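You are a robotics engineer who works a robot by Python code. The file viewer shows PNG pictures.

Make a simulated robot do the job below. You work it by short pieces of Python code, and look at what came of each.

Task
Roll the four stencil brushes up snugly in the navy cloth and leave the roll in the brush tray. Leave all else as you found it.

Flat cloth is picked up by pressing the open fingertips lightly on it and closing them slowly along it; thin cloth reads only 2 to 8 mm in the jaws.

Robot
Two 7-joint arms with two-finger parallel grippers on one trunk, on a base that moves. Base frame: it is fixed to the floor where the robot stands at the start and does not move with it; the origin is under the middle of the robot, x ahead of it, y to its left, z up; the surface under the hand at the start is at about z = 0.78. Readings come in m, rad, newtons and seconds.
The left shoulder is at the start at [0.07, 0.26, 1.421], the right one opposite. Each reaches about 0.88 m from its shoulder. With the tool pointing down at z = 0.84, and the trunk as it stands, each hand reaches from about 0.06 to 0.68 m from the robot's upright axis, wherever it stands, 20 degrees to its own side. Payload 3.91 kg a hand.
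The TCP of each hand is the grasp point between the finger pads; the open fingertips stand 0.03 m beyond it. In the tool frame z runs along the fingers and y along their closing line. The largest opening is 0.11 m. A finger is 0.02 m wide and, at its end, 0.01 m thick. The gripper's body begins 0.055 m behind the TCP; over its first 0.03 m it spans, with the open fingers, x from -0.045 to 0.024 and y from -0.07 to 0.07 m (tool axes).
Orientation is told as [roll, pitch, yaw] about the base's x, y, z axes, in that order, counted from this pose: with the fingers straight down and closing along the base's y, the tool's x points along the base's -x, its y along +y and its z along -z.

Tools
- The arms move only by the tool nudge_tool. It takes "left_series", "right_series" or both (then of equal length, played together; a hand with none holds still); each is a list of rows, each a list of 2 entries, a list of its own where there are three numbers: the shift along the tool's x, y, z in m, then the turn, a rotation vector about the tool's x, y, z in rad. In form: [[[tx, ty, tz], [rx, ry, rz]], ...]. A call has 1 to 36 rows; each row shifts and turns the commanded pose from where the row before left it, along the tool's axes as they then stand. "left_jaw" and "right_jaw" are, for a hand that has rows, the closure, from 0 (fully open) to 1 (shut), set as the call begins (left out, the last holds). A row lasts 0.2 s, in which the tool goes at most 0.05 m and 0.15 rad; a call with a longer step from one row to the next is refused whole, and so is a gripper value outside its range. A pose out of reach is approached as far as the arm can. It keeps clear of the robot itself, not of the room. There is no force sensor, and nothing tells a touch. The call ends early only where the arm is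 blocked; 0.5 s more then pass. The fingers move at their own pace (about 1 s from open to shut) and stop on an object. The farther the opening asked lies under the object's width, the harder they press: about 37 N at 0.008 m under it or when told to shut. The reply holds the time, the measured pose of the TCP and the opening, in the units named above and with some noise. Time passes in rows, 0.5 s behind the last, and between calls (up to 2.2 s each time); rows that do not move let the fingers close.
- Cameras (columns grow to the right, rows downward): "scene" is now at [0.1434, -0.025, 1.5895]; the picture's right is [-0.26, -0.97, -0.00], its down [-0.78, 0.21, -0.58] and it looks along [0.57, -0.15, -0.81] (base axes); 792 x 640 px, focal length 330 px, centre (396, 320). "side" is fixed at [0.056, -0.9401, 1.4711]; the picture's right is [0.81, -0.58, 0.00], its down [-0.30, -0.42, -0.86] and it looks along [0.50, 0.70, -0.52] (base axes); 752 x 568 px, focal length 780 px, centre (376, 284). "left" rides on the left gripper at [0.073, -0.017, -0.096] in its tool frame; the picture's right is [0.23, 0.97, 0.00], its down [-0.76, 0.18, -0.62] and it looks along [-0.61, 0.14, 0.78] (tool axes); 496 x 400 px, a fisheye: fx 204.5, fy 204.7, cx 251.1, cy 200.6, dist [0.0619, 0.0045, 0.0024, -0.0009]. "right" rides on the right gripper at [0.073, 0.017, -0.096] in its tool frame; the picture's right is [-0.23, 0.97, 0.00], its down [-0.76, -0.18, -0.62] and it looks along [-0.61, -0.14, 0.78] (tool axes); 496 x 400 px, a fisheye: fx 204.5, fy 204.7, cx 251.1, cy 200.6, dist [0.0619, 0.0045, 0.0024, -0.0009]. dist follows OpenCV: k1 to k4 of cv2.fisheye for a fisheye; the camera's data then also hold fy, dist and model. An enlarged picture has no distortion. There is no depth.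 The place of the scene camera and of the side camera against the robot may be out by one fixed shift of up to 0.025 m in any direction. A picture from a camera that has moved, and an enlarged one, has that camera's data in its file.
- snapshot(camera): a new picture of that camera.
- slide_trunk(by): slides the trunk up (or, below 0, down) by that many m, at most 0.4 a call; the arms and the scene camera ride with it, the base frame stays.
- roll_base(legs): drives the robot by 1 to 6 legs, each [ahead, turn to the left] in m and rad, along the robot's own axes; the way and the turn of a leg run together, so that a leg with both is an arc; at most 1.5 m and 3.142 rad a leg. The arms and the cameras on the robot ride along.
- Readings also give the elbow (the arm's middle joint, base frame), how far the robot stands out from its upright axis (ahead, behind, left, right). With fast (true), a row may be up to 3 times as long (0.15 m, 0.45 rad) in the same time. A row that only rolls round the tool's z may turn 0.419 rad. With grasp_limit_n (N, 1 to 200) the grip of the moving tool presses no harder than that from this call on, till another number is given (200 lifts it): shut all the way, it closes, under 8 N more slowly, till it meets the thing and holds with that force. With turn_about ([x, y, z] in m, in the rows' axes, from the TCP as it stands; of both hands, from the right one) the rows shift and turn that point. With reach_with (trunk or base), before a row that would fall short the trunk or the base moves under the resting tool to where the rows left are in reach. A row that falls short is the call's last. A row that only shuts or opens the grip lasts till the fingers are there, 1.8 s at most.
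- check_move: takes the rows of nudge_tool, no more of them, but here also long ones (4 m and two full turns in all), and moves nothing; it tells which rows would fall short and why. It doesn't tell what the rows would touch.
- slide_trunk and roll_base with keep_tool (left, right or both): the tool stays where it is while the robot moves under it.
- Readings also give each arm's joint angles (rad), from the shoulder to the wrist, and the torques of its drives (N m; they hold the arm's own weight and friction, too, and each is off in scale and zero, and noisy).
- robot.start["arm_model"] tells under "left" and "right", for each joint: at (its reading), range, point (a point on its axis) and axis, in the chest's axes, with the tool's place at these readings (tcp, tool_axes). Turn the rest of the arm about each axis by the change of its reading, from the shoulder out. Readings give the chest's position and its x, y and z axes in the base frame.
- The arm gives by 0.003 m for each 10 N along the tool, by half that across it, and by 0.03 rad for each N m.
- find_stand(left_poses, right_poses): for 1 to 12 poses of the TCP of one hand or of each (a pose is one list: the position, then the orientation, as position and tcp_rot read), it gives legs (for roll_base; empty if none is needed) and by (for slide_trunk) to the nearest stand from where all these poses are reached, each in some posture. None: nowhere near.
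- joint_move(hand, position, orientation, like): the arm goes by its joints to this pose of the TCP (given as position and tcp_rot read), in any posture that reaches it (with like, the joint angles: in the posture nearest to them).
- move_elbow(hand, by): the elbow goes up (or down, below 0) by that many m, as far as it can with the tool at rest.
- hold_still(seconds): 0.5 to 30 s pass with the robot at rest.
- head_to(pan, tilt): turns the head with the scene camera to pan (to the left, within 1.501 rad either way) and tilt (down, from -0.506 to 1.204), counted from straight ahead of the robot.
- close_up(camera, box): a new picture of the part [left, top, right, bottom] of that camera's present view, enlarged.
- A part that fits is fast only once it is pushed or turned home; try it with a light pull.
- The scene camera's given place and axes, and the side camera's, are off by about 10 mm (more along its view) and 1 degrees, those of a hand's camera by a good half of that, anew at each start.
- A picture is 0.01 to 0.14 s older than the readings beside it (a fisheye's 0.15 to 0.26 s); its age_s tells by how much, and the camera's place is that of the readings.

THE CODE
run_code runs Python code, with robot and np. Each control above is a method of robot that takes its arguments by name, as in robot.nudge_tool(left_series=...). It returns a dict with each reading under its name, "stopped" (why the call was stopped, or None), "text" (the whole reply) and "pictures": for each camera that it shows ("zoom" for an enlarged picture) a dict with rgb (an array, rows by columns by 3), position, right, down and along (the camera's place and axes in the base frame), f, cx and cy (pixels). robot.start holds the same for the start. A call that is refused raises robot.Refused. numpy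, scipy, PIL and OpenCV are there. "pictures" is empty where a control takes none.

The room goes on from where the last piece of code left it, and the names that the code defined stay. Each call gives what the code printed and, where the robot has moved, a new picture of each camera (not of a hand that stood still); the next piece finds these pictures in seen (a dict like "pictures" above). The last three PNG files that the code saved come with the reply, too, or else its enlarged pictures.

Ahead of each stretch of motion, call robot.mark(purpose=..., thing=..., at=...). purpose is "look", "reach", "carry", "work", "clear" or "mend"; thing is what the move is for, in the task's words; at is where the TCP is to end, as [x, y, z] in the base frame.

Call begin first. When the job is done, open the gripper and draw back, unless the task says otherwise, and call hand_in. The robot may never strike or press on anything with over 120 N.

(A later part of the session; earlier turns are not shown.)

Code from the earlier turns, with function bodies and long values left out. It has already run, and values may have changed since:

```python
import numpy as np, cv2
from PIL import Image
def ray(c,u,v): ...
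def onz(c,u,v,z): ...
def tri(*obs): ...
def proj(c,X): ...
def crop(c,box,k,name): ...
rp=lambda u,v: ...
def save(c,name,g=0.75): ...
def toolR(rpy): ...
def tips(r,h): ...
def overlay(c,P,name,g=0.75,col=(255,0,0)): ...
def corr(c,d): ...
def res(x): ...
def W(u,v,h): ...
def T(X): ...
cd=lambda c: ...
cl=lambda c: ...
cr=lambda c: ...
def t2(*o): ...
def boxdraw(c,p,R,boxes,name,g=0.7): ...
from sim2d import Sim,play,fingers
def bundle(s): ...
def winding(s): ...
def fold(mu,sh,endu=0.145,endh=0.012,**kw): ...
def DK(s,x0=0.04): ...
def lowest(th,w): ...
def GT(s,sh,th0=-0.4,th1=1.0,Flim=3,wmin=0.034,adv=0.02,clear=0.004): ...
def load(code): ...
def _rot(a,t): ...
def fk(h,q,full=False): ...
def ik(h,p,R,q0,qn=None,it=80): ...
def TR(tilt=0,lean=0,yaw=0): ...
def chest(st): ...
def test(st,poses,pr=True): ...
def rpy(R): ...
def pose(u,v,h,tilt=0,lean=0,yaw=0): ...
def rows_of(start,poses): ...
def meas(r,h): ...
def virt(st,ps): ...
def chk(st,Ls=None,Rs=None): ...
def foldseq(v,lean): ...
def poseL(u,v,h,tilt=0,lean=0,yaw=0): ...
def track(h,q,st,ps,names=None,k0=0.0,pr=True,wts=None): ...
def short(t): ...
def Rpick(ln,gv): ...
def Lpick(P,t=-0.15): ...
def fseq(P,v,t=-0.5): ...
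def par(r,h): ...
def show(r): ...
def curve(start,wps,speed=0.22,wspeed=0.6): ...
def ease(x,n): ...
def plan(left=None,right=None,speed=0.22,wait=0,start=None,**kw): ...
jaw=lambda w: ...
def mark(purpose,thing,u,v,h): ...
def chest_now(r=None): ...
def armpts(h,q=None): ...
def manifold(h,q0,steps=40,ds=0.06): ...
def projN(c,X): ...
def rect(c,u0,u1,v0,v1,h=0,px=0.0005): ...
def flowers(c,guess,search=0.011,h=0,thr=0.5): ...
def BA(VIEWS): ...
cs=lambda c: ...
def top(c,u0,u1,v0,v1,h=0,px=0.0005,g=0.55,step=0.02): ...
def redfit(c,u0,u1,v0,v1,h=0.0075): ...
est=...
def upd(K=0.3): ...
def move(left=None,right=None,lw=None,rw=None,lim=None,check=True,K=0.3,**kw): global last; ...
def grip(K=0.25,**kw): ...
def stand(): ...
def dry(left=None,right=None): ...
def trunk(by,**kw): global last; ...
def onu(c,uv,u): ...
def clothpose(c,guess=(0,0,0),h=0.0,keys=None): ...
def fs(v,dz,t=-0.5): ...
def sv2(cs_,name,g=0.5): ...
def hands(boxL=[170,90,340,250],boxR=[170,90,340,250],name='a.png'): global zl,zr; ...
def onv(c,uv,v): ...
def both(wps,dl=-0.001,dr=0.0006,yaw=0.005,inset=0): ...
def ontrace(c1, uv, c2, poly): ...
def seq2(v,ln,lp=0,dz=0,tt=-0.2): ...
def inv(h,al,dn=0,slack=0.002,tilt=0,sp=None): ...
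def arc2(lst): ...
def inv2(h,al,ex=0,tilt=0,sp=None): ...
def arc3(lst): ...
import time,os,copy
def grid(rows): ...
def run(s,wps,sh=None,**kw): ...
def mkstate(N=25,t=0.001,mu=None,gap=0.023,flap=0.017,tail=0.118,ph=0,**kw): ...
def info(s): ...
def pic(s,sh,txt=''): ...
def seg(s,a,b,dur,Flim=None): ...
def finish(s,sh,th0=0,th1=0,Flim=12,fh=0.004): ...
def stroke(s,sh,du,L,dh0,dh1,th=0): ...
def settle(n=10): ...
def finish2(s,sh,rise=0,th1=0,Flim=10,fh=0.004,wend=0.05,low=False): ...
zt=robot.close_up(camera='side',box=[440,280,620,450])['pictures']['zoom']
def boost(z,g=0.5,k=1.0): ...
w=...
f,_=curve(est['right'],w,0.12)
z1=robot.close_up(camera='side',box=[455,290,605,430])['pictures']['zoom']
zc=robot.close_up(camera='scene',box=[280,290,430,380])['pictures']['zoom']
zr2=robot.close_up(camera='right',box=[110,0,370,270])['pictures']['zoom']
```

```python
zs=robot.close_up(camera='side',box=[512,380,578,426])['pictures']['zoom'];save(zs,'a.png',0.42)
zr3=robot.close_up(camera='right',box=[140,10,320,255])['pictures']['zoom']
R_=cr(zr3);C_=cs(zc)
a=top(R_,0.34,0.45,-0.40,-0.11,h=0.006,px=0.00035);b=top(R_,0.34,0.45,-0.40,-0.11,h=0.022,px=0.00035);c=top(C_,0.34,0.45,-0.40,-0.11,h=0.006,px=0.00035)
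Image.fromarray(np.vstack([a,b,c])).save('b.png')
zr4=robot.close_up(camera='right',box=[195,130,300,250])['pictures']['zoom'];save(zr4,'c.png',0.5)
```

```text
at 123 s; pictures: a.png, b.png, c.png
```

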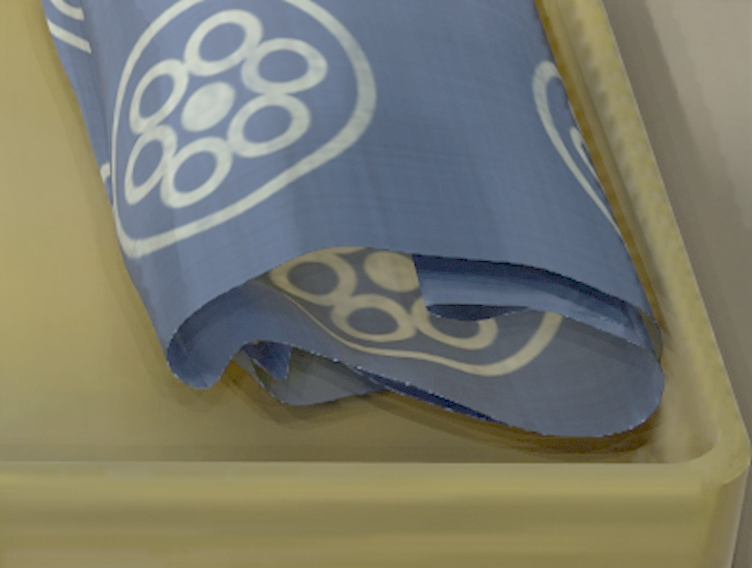

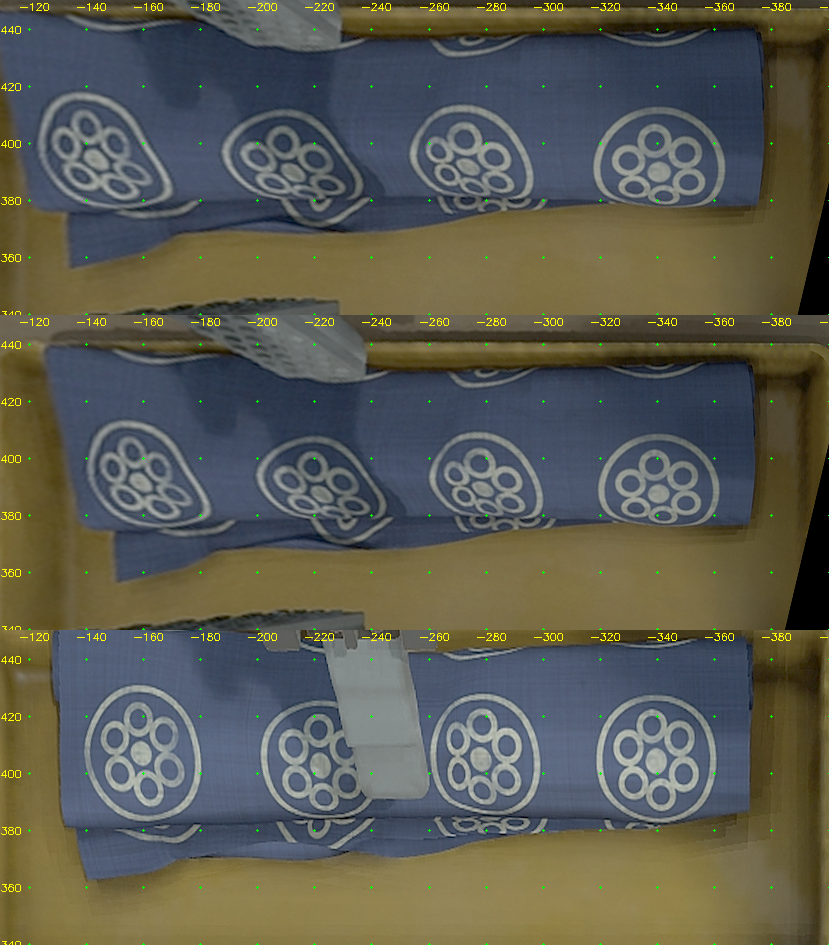

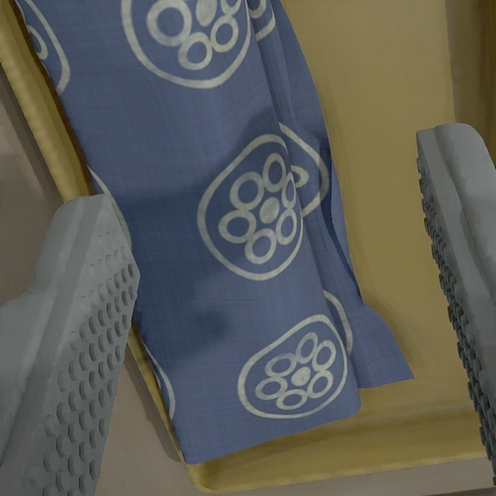

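```python
S_=cd(zs)
for p in[(168,350),(190,318),(240,285),(290,260),(340,247),(415,255),(500,262),(560,273),(640,305),(663,380),(640,425),(580,435),(480,415),(380,380),(300,350),(250,342),(205,388),(290,404),(425,305),(520,312)]:print(p,np.round(onv(S_,p,-0.372),4))
zS=robot.close_up(camera='side',box=[480,295,590,425])['pictures']['zoom']
zC=robot.close_up(camera='scene',box=[295,300,420,355])['pictures']['zoom']
zR=robot.close_up(camera='right',box=[140,10,320,255])['pictures']['zoom']
save(zS,'a.png',0.55);save(zC,'b.png',0.6);save(zR,'c.png',0.55)
```

```text
(168, 350) [ 0.3782 -0.372   0.0199]
(190, 318) [ 0.3803 -0.372   0.0246]
(240, 285) [ 0.3854 -0.372   0.0296]
(290, 260) [ 0.3907 -0.372   0.0333]
(340, 247) [ 0.3962 -0.372   0.0352]
(415, 255) [ 0.4049 -0.372   0.0341]
(500, 262) [ 0.4148 -0.372   0.0331]
(560, 273) [ 0.4218 -0.372   0.0316]
(640, 305) [ 0.4316 -0.372   0.0269]
(663, 380) [ 0.4358 -0.372   0.0158]
(640, 425) [ 0.434 -0.372  0.009]
(580, 435) [ 0.4273 -0.372   0.0074]
(480, 415) [ 0.4153 -0.372   0.0104]
(380, 380) [ 0.4031 -0.372   0.0155]
(300, 350) [ 0.3934 -0.372   0.02  ]
(250, 342) [ 0.3875 -0.372   0.0211]
(205, 388) [ 0.3831 -0.372   0.0142]
(290, 404) [ 0.3932 -0.372   0.0119]
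(425, 305) [ 0.407  -0.372   0.0267]
(520, 312) [ 0.418  -0.372   0.0258]
at 123 s; pictures: a.png, b.png, c.png
```

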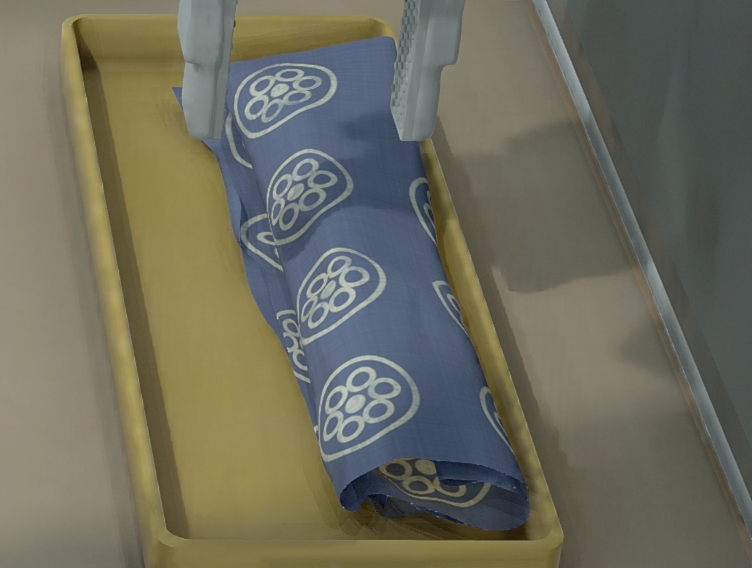

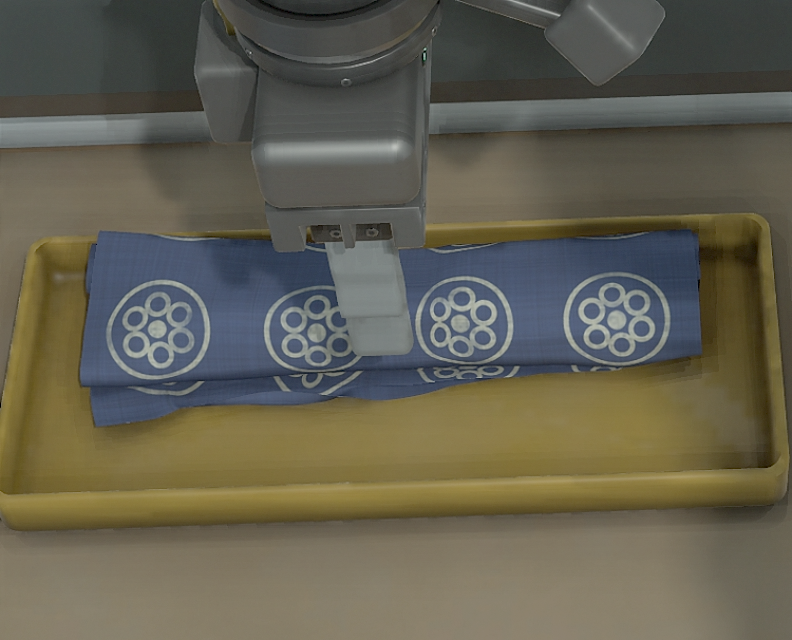

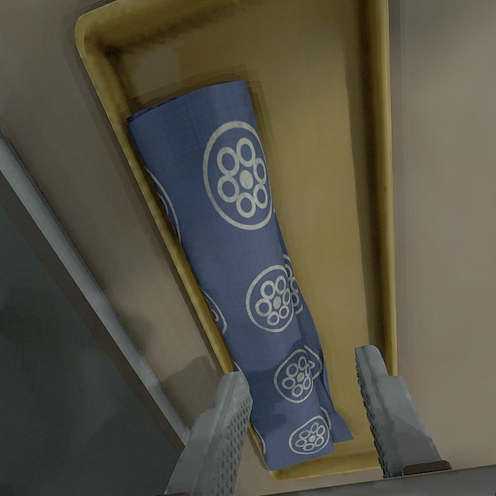

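```python
S_,C_,R_=cd(zS),cs(zC),cr(zR)
cen=[((280,91),(157,328),(313,438)),((296,192),(316,333),(300,377)),((328,289),(461,323),(276,303)),((357,403),(617,320),(246,180))]
for s_,c_,r_ in cen:print('centre',np.round(t2((S_,*s_),(C_,*c_)),4),np.round(t2((S_,*s_),(R_,*r_)),4))
rings=[[(300,64),(325,68),(336,82),(328,100),(300,117)],[(305,151),(332,157),(351,178),(348,198),(325,216)],[(335,249),(362,254),(384,275),(378,297),(355,316)],[(370,357),(398,365),(416,390),(412,415),(385,435)]]
tops=[(160,281),(316,287),(464,277),(615,274)]
for rg,p in zip(rings,tops):print('ring far',np.round(ontrace(C_,p,S_,rg),4))
r2=[[(412,190),(412,182),(420,178),(430,183)],[(438,298),(433,285),(440,281),(450,287)],[(486,412),(480,394),(486,387),(494,395)]]
for rg,p in zip(r2[1:],[(452,251),(608,238)]):print('ring2 near',np.round(ontrace(C_,p,S_,rg),4))
print('left far top',np.round(t2((S_,393,37),(C_,99,232)),4),np.round(t2((S_,393,37),(R_,271,471)),4))
print('left near',np.round(t2((S_,231,62),(C_,80,383)),4))
print('corner',np.round(t2((S_,173,87),(C_,95,426),(R_,353,439)),4))
print('right far',np.round(t2((S_,520,476),(C_,693,230)),4))
```

```text
centre [ 0.3907 -0.1657  0.0291  0.0004] [ 0.3897 -0.1668  0.0297  0.0005]
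centre [ 0.3869 -0.2259  0.0283  0.0001] [ 0.3865 -0.2267  0.0288  0.0001]
centre [ 0.3886 -0.2808  0.0292  0.0002] [ 0.3886 -0.2808  0.0291  0.0001]
centre [ 0.3876 -0.3398  0.0299  0.0001] [ 0.387  -0.3401  0.0302  0.0006]
ring far [ 0.4051 -0.1674  0.0401  1.3831]
ring far [ 0.4021 -0.2262  0.0371  0.0433]
ring far [ 0.4053 -0.2822  0.0361  0.247 ]
ring far [ 0.4049 -0.3397  0.0355  0.0435]
ring2 near [ 0.4238 -0.2766  0.0281  0.1371]
ring2 near [ 0.4265 -0.3374  0.0297  0.1011]
left far top [ 0.4339 -0.1397  0.0347  0.0002] [ 0.4343 -0.1367  0.0327  0.0005]
left near [ 0.3764 -0.1355  0.0194  0.0023]
corner [ 0.3569 -0.1433  0.0153  0.0001]
right far [ 0.4314 -0.3707  0.0271  0.0003]
at 123 s; pictures: none, as the robot has not moved
```

```python
def mktray(N=29,t=0.001,mu=None,groove=0,lobe=0.010,**kw):
    r=0.0075;z=4*t+r;x0=0.389
    discs=np.array([(x0,z),(x0+0.0151,z),(x0+0.0305,z),(x0+0.00755+groove*0.0152,z+0.0131)])
    s=Sim(discs,N=N,t=t,mu=mu,r=r,**kw)
    def sup(a,off):
        n=np.array([np.cos(a),np.sin(a)]);return discs[np.argmax(discs@n)]+n*(r+off)
    A=np.radians(np.arange(80,-451,-2.))
    off=t+0.0008+np.clip((np.radians(-150)-A)/np.radians(60),0,1)*(2*t+0.0006)
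    p=np.array([sup(a,o) for a,o in zip(A,off)])
    k=(A<np.radians(-90))&(A>np.radians(-200));p[k,0]-=lobe*np.sin((A[k]-np.radians(-90))/np.radians(-110)*np.pi)
    k1=A>np.radians(-270);p[k1,1]=np.maximum(p[k1,1],3*t);p[:,1]=np.maximum(p[:,1],t)
    p=np.vstack([p,[(0.365,t)]])
    d=np.r_[0,np.cumsum(np.linalg.norm(np.diff(p,axis=0),axis=1))]
    dd=np.linspace(0,d[-1],6000);q=np.c_[np.interp(dd,d,p[:,0]),np.interp(dd,d,p[:,1])]
    l=d[-1]/(N-1)
    while True:
        l*=0.997;P=[q[0]];i=0
        try:
            while len(P)<N:
                while np.linalg.norm(q[i]-P[-1])<l:i+=1
                P.append(q[i])
            break
        except IndexError:pass
    s.l=l;s.x[:2*N]=np.array(P).ravel()
    for i in range(60):s.step([])
    return s
def info(s):
    P=s.P();D=s.Dc()[:,:2];c=D.mean(0);a=np.unwrap(np.arctan2(P[:,1]-c[1],P[:,0]-c[0]));i=int(round(0.019/s.l))
    return '%.2f/%.2f w%.0f c%.0f'%(abs(a[-1]-a[i])/2/np.pi,np.ptp(a)/2/np.pi,np.ptp(P[:,0])*1e3,c[0]*1e3)
def rest(s,sh,t='end'):
    s.fing=[]
    for i in range(50):s.step([])
    pic(s,sh,t)
def m_top(s,sh,L=0.04):
    tp=s.Dc()[:,1].max()+s.r+3*s.t
    q=seg(s,(0.409,0.05,0,0),(0.408,tp-0.001,0,0),0.15);q=seg(s,q,q+[-L/2,0,0,0],0.3);pic(s,sh);q=seg(s,q,q+[-L/2,0.001,0,0],0.3);pic(s,sh);q=seg(s,q,q+[0,0.02,0,0],0.2);rest(s,sh)
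def m_sh(s,sh,L=0.03,up=0.004,w=0.06):
    D=s.Dc();tp=D[2,1]+s.r+4*s.t;c=0.4265-(w/2+0.005)
    q=seg(s,(c,0.05,0,w),(c,tp-0.0025,0,w),0.2);q=seg(s,q,q+[-L/2,up/2,0,0],0.3);pic(s,sh);q=seg(s,q,q+[-L/2,up/2,0,0],0.3);pic(s,sh);q=seg(s,q,q+[0.004,0.02,0,0],0.2);rest(s,sh)
rows=[];t0=time.time()
MU=[dict(floor=0.7,cd=0.7,cc=0.35,f=1.1),dict(floor=0.6,cd=0.5,cc=0.7,f=1.1)]
for f in[lambda s,sh:m_top(s,sh,0.045),lambda s,sh:m_sh(s,sh,0.03,0.002),lambda s,sh:m_sh(s,sh,0.045,0.008)]:
  for g in(0,1):
    sh=[]
    for mu in MU:
        s=mktray(mu=mu,groove=g);pic(s,sh);f(s,sh)
    rows.append(sh)
print(time.time()-t0)
Image.fromarray(grid(rows)).save('a.png')
```

```text
22.55546522140503
at 123 s; pictures: a.png
```

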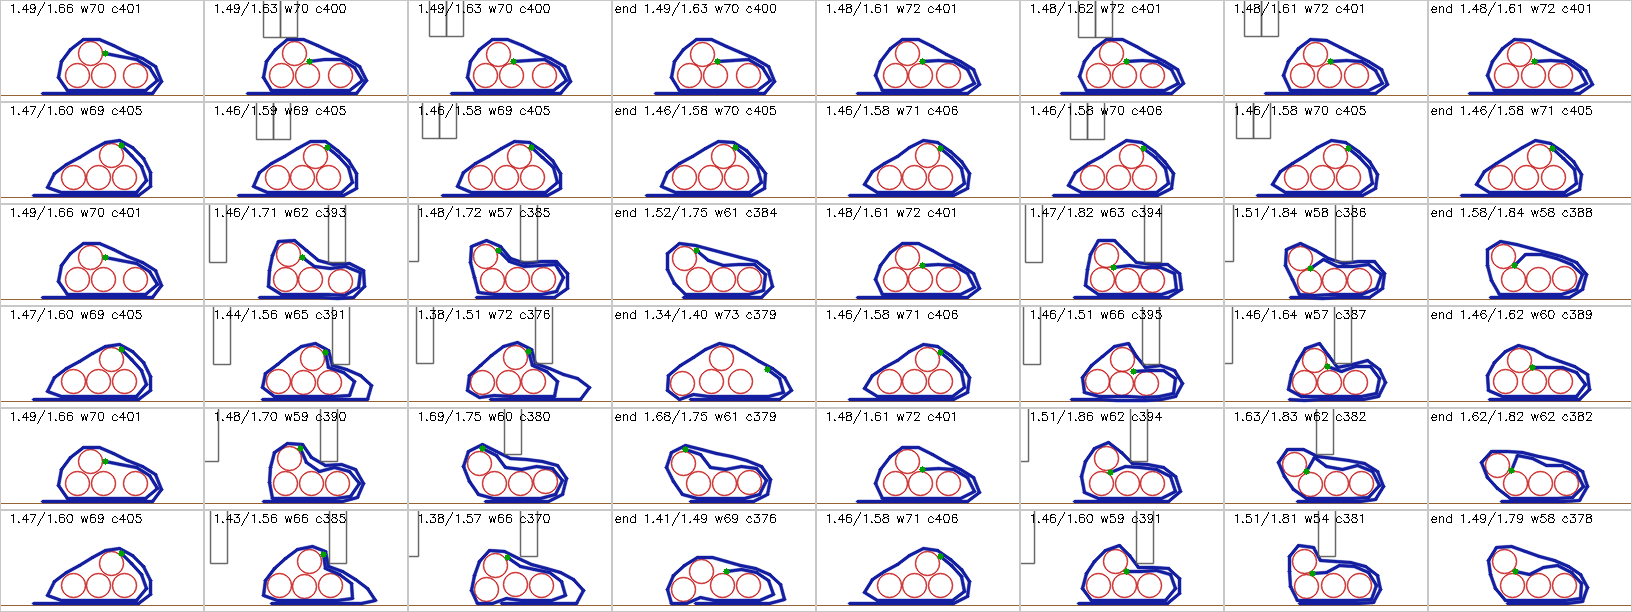

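```python
def m_regrip(s,sh,th=-0.6,rise=0.0,Flim=8,adv=0.012,fh=0.003):
    D=s.Dc();far=D[:,0].max()+s.r+4*s.t;w=0.064
    c=far-0.005-w/2
    q=seg(s,(c,0.045,0,w),(c,0.022,0,w),0.2);q=seg(s,q,(c-0.005,0.015,0,w),0.2);q=seg(s,q,(c-0.003,fh,0,w),0.2);pic(s,sh,'in')
    D=s.Dc();uc=(D[:,0].min()+D[:,0].max())/2
    q=seg(s,q,(uc,fh,0,0.055),0.2);q=seg(s,q,(uc,fh+rise,0,0.044),0.4,Flim)
    for k in range(40):
        w=q[3];q=seg(s,q,q,0.05,Flim)
        if w-q[3]<0.0002 or q[3]<0.033:break
    pic(s,sh,'g');u0,h0=q[:2];n=6
    for i in range(1,n+1):
        t=th*i/n;h=max(h0+0.017*(1-np.cos(t)),0.003+abs(np.sin(t))*(q[3]/2+0.01))
        q=seg(s,q,(u0-adv*i/n-0.017*np.sin(t),h,t,q[3]),0.12,Flim if q[3]>0.033 else None)
    pic(s,sh,'rot');w=0.058
    q=seg(s,q,(q[0]-0.006,0.003+abs(np.sin(th))*(w/2+0.01),th,w),0.3)
    q=seg(s,q,q+[0.05*np.sin(th),0.05,0,0],0.4);rest(s,sh)
rows=[];t0=time.time()
for kw in[dict(th=-0.5),dict(th=-0.7),dict(th=-0.6,rise=0.004)]:
  for g in(0,1):
    sh=[]
    for mu in MU:
        s=mktray(mu=mu,groove=g,lobe=0.005);m_regrip(s,sh,**kw)
    rows.append(sh)
print(time.time()-t0)
Image.fromarray(grid(rows)).save('a.png')
```

```text
62.225253105163574
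at 123 s; pictures: a.png
```

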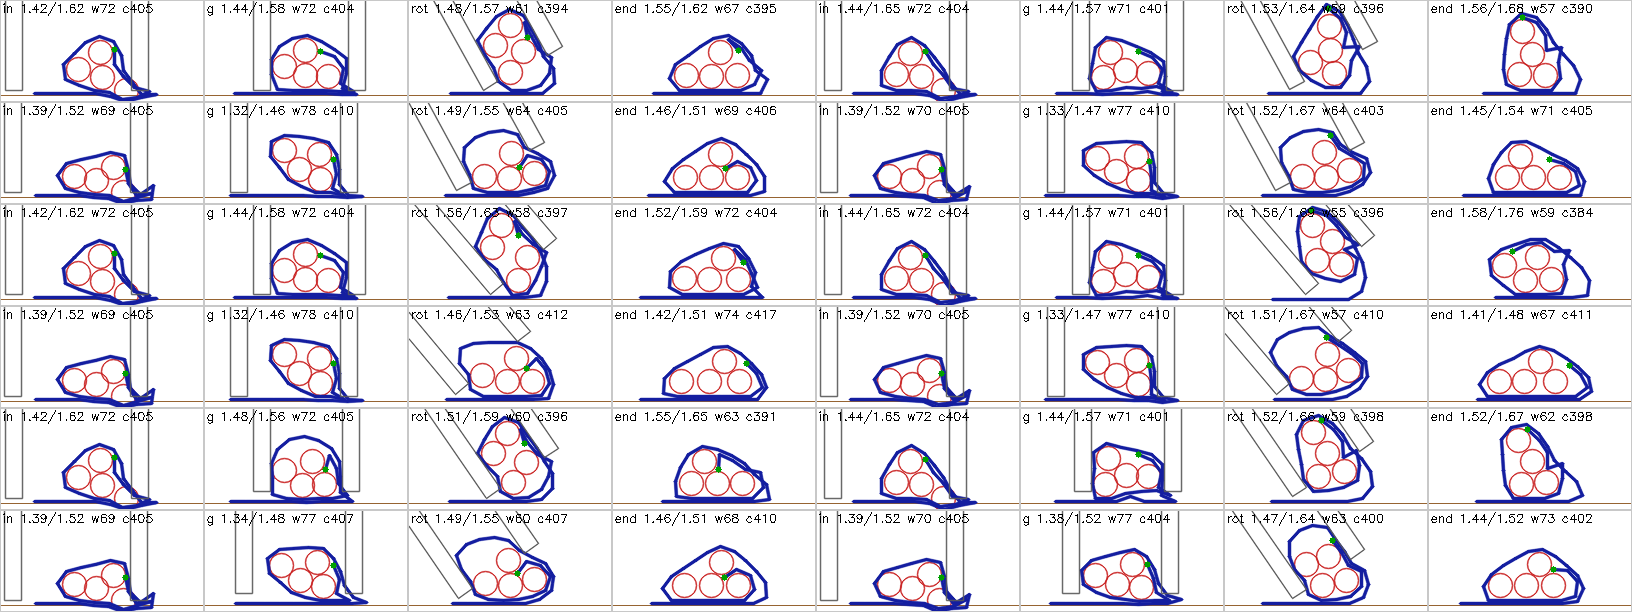

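```python
mark('clear','roll of brushes in the brush tray',0.25,-0.29,0.15)
move(right=[(0.345,-0.265,0.115,-0.03,0,0),(0.25,-0.29,0.15,-0.1,0,0)],left=[(0.24,-0.012,0.115,-0.46,0,0)],lw=0.11,rw=0.11,lim=200,speed=0.16,wait=0)
z1=robot.close_up(camera='side',box=[450,280,610,440])['pictures']['zoom'];save(z1,'a.png',0.55)
zr2=robot.close_up(camera='right',box=[40,40,260,260])['pictures']['zoom'];save(zr2,'c.png',0.55)
zc=robot.close_up(camera='scene',box=[280,290,430,380])['pictures']['zoom'];save(zc,'b.png',0.65)
```

```text
rows 6
l [ 0.2404 -0.0095  0.1148 -0.464  -0.0022 -0.0004] w 0.1096 elb [-0.11 -0.07  0.14] q [ 0.19 -0.09 -0.04  2.08  0.04 -1.82 -1.8 ]
r [ 0.2505 -0.2894  0.1506 -0.105   0.001  -0.0071] w 0.1096 elb [ 0.28 -0.5   0.54] q [ 1.71  0.11 -1.98  1.86 -1.19 -0.08  1.96]
t 124.8 stopped None chest [-0.222 -0.33   0.502]
at 125 s; pictures: scene, right, left, side, a.png, c.png, b.png
```

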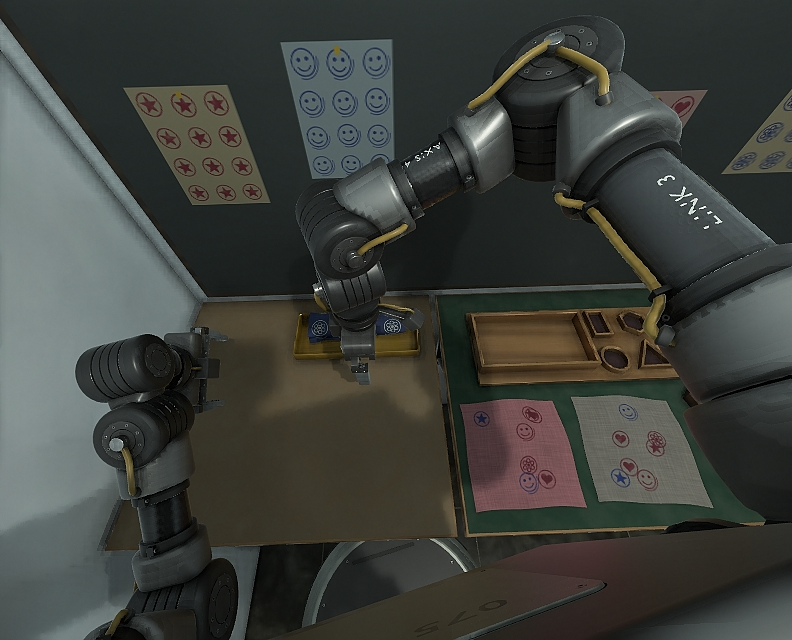

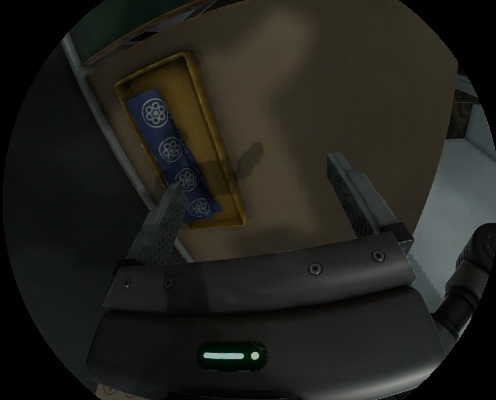

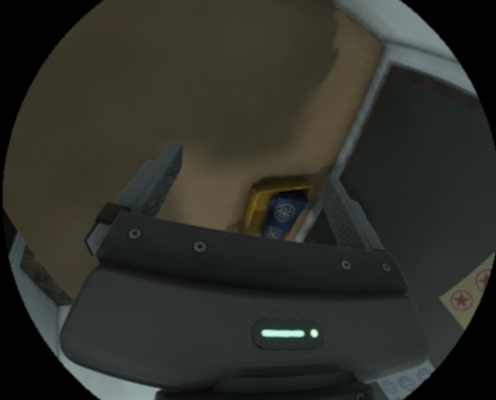

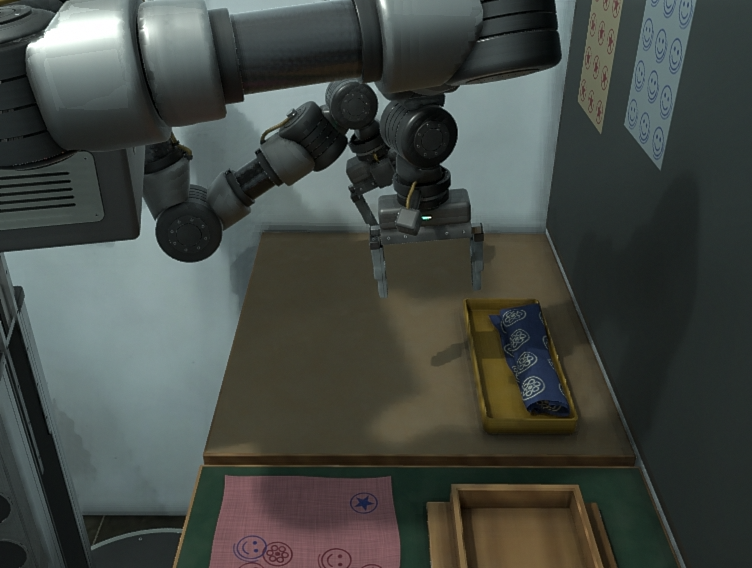

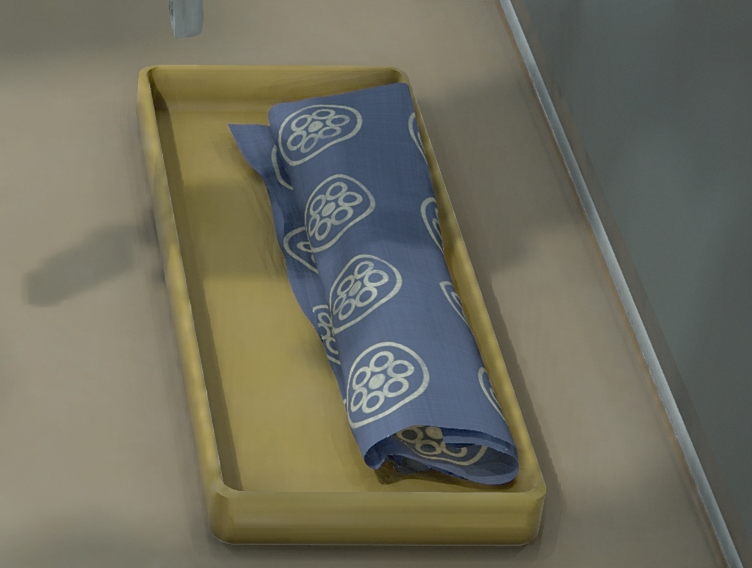

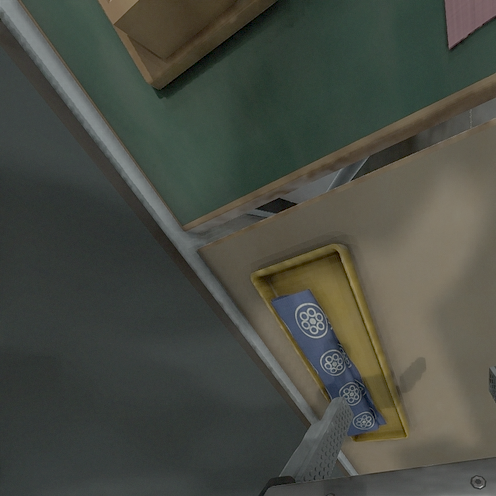

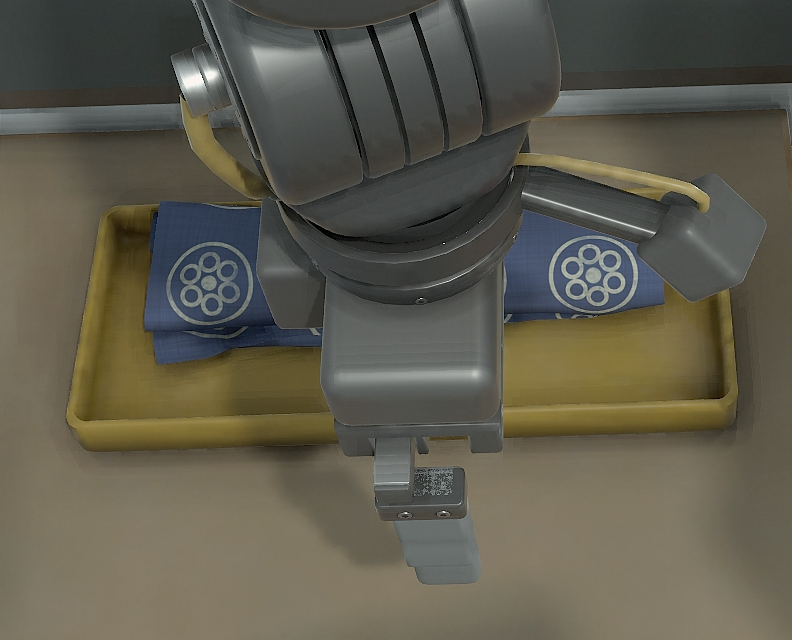

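```python
zl4=robot.close_up(camera='left',box=[245,172,320,240])['pictures']['zoom'];save(zl4,'a.png',0.5)
zt2=robot.close_up(camera='side',box=[440,280,620,450])['pictures']['zoom']
a=top(cd(zt2),0.29,0.47,-0.42,-0.08,h=0.024,px=0.0004);b=top(cd(zt),0.29,0.47,-0.42,-0.08,h=0.024,px=0.0004)
Image.fromarray(np.vstack([a,b])).save('b.png')
```

```text
at 125 s; pictures: a.png, b.png
```

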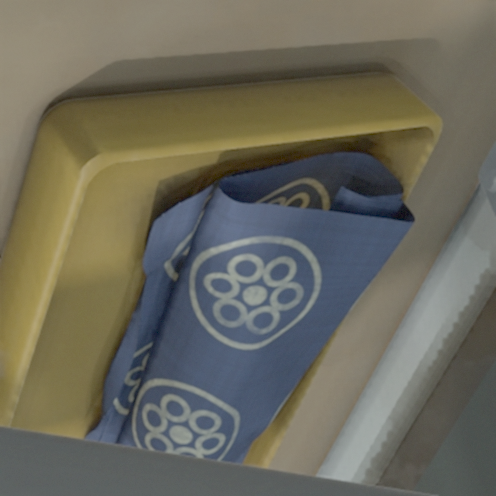

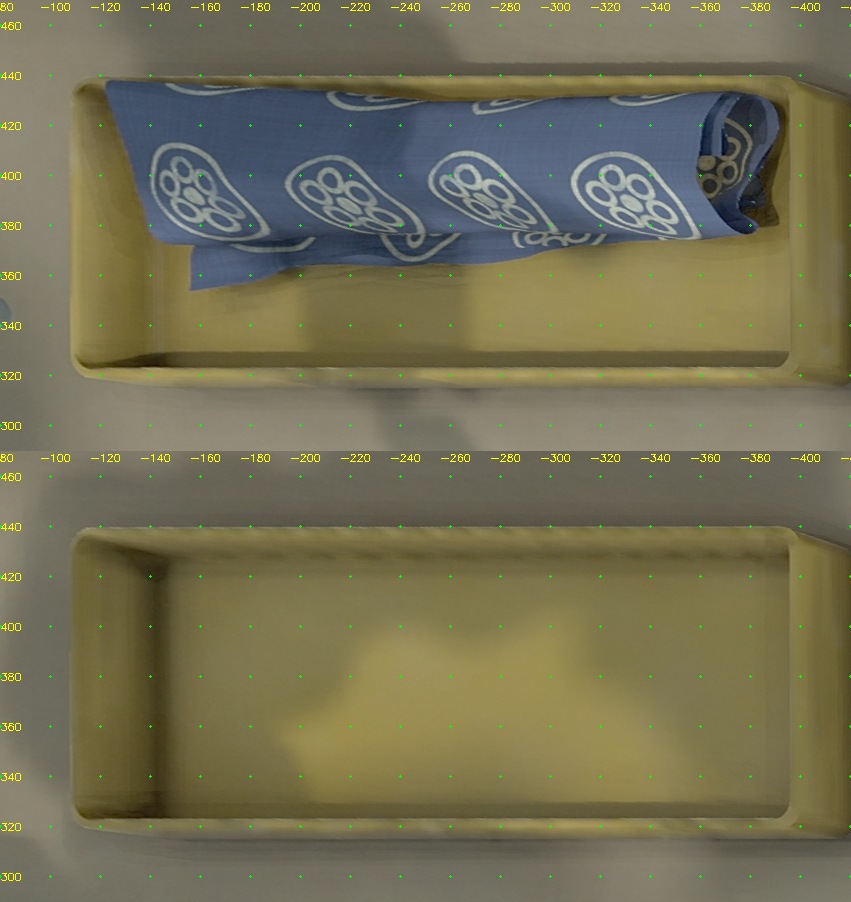

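Request:
hand_in()

```text
Handed in.
```

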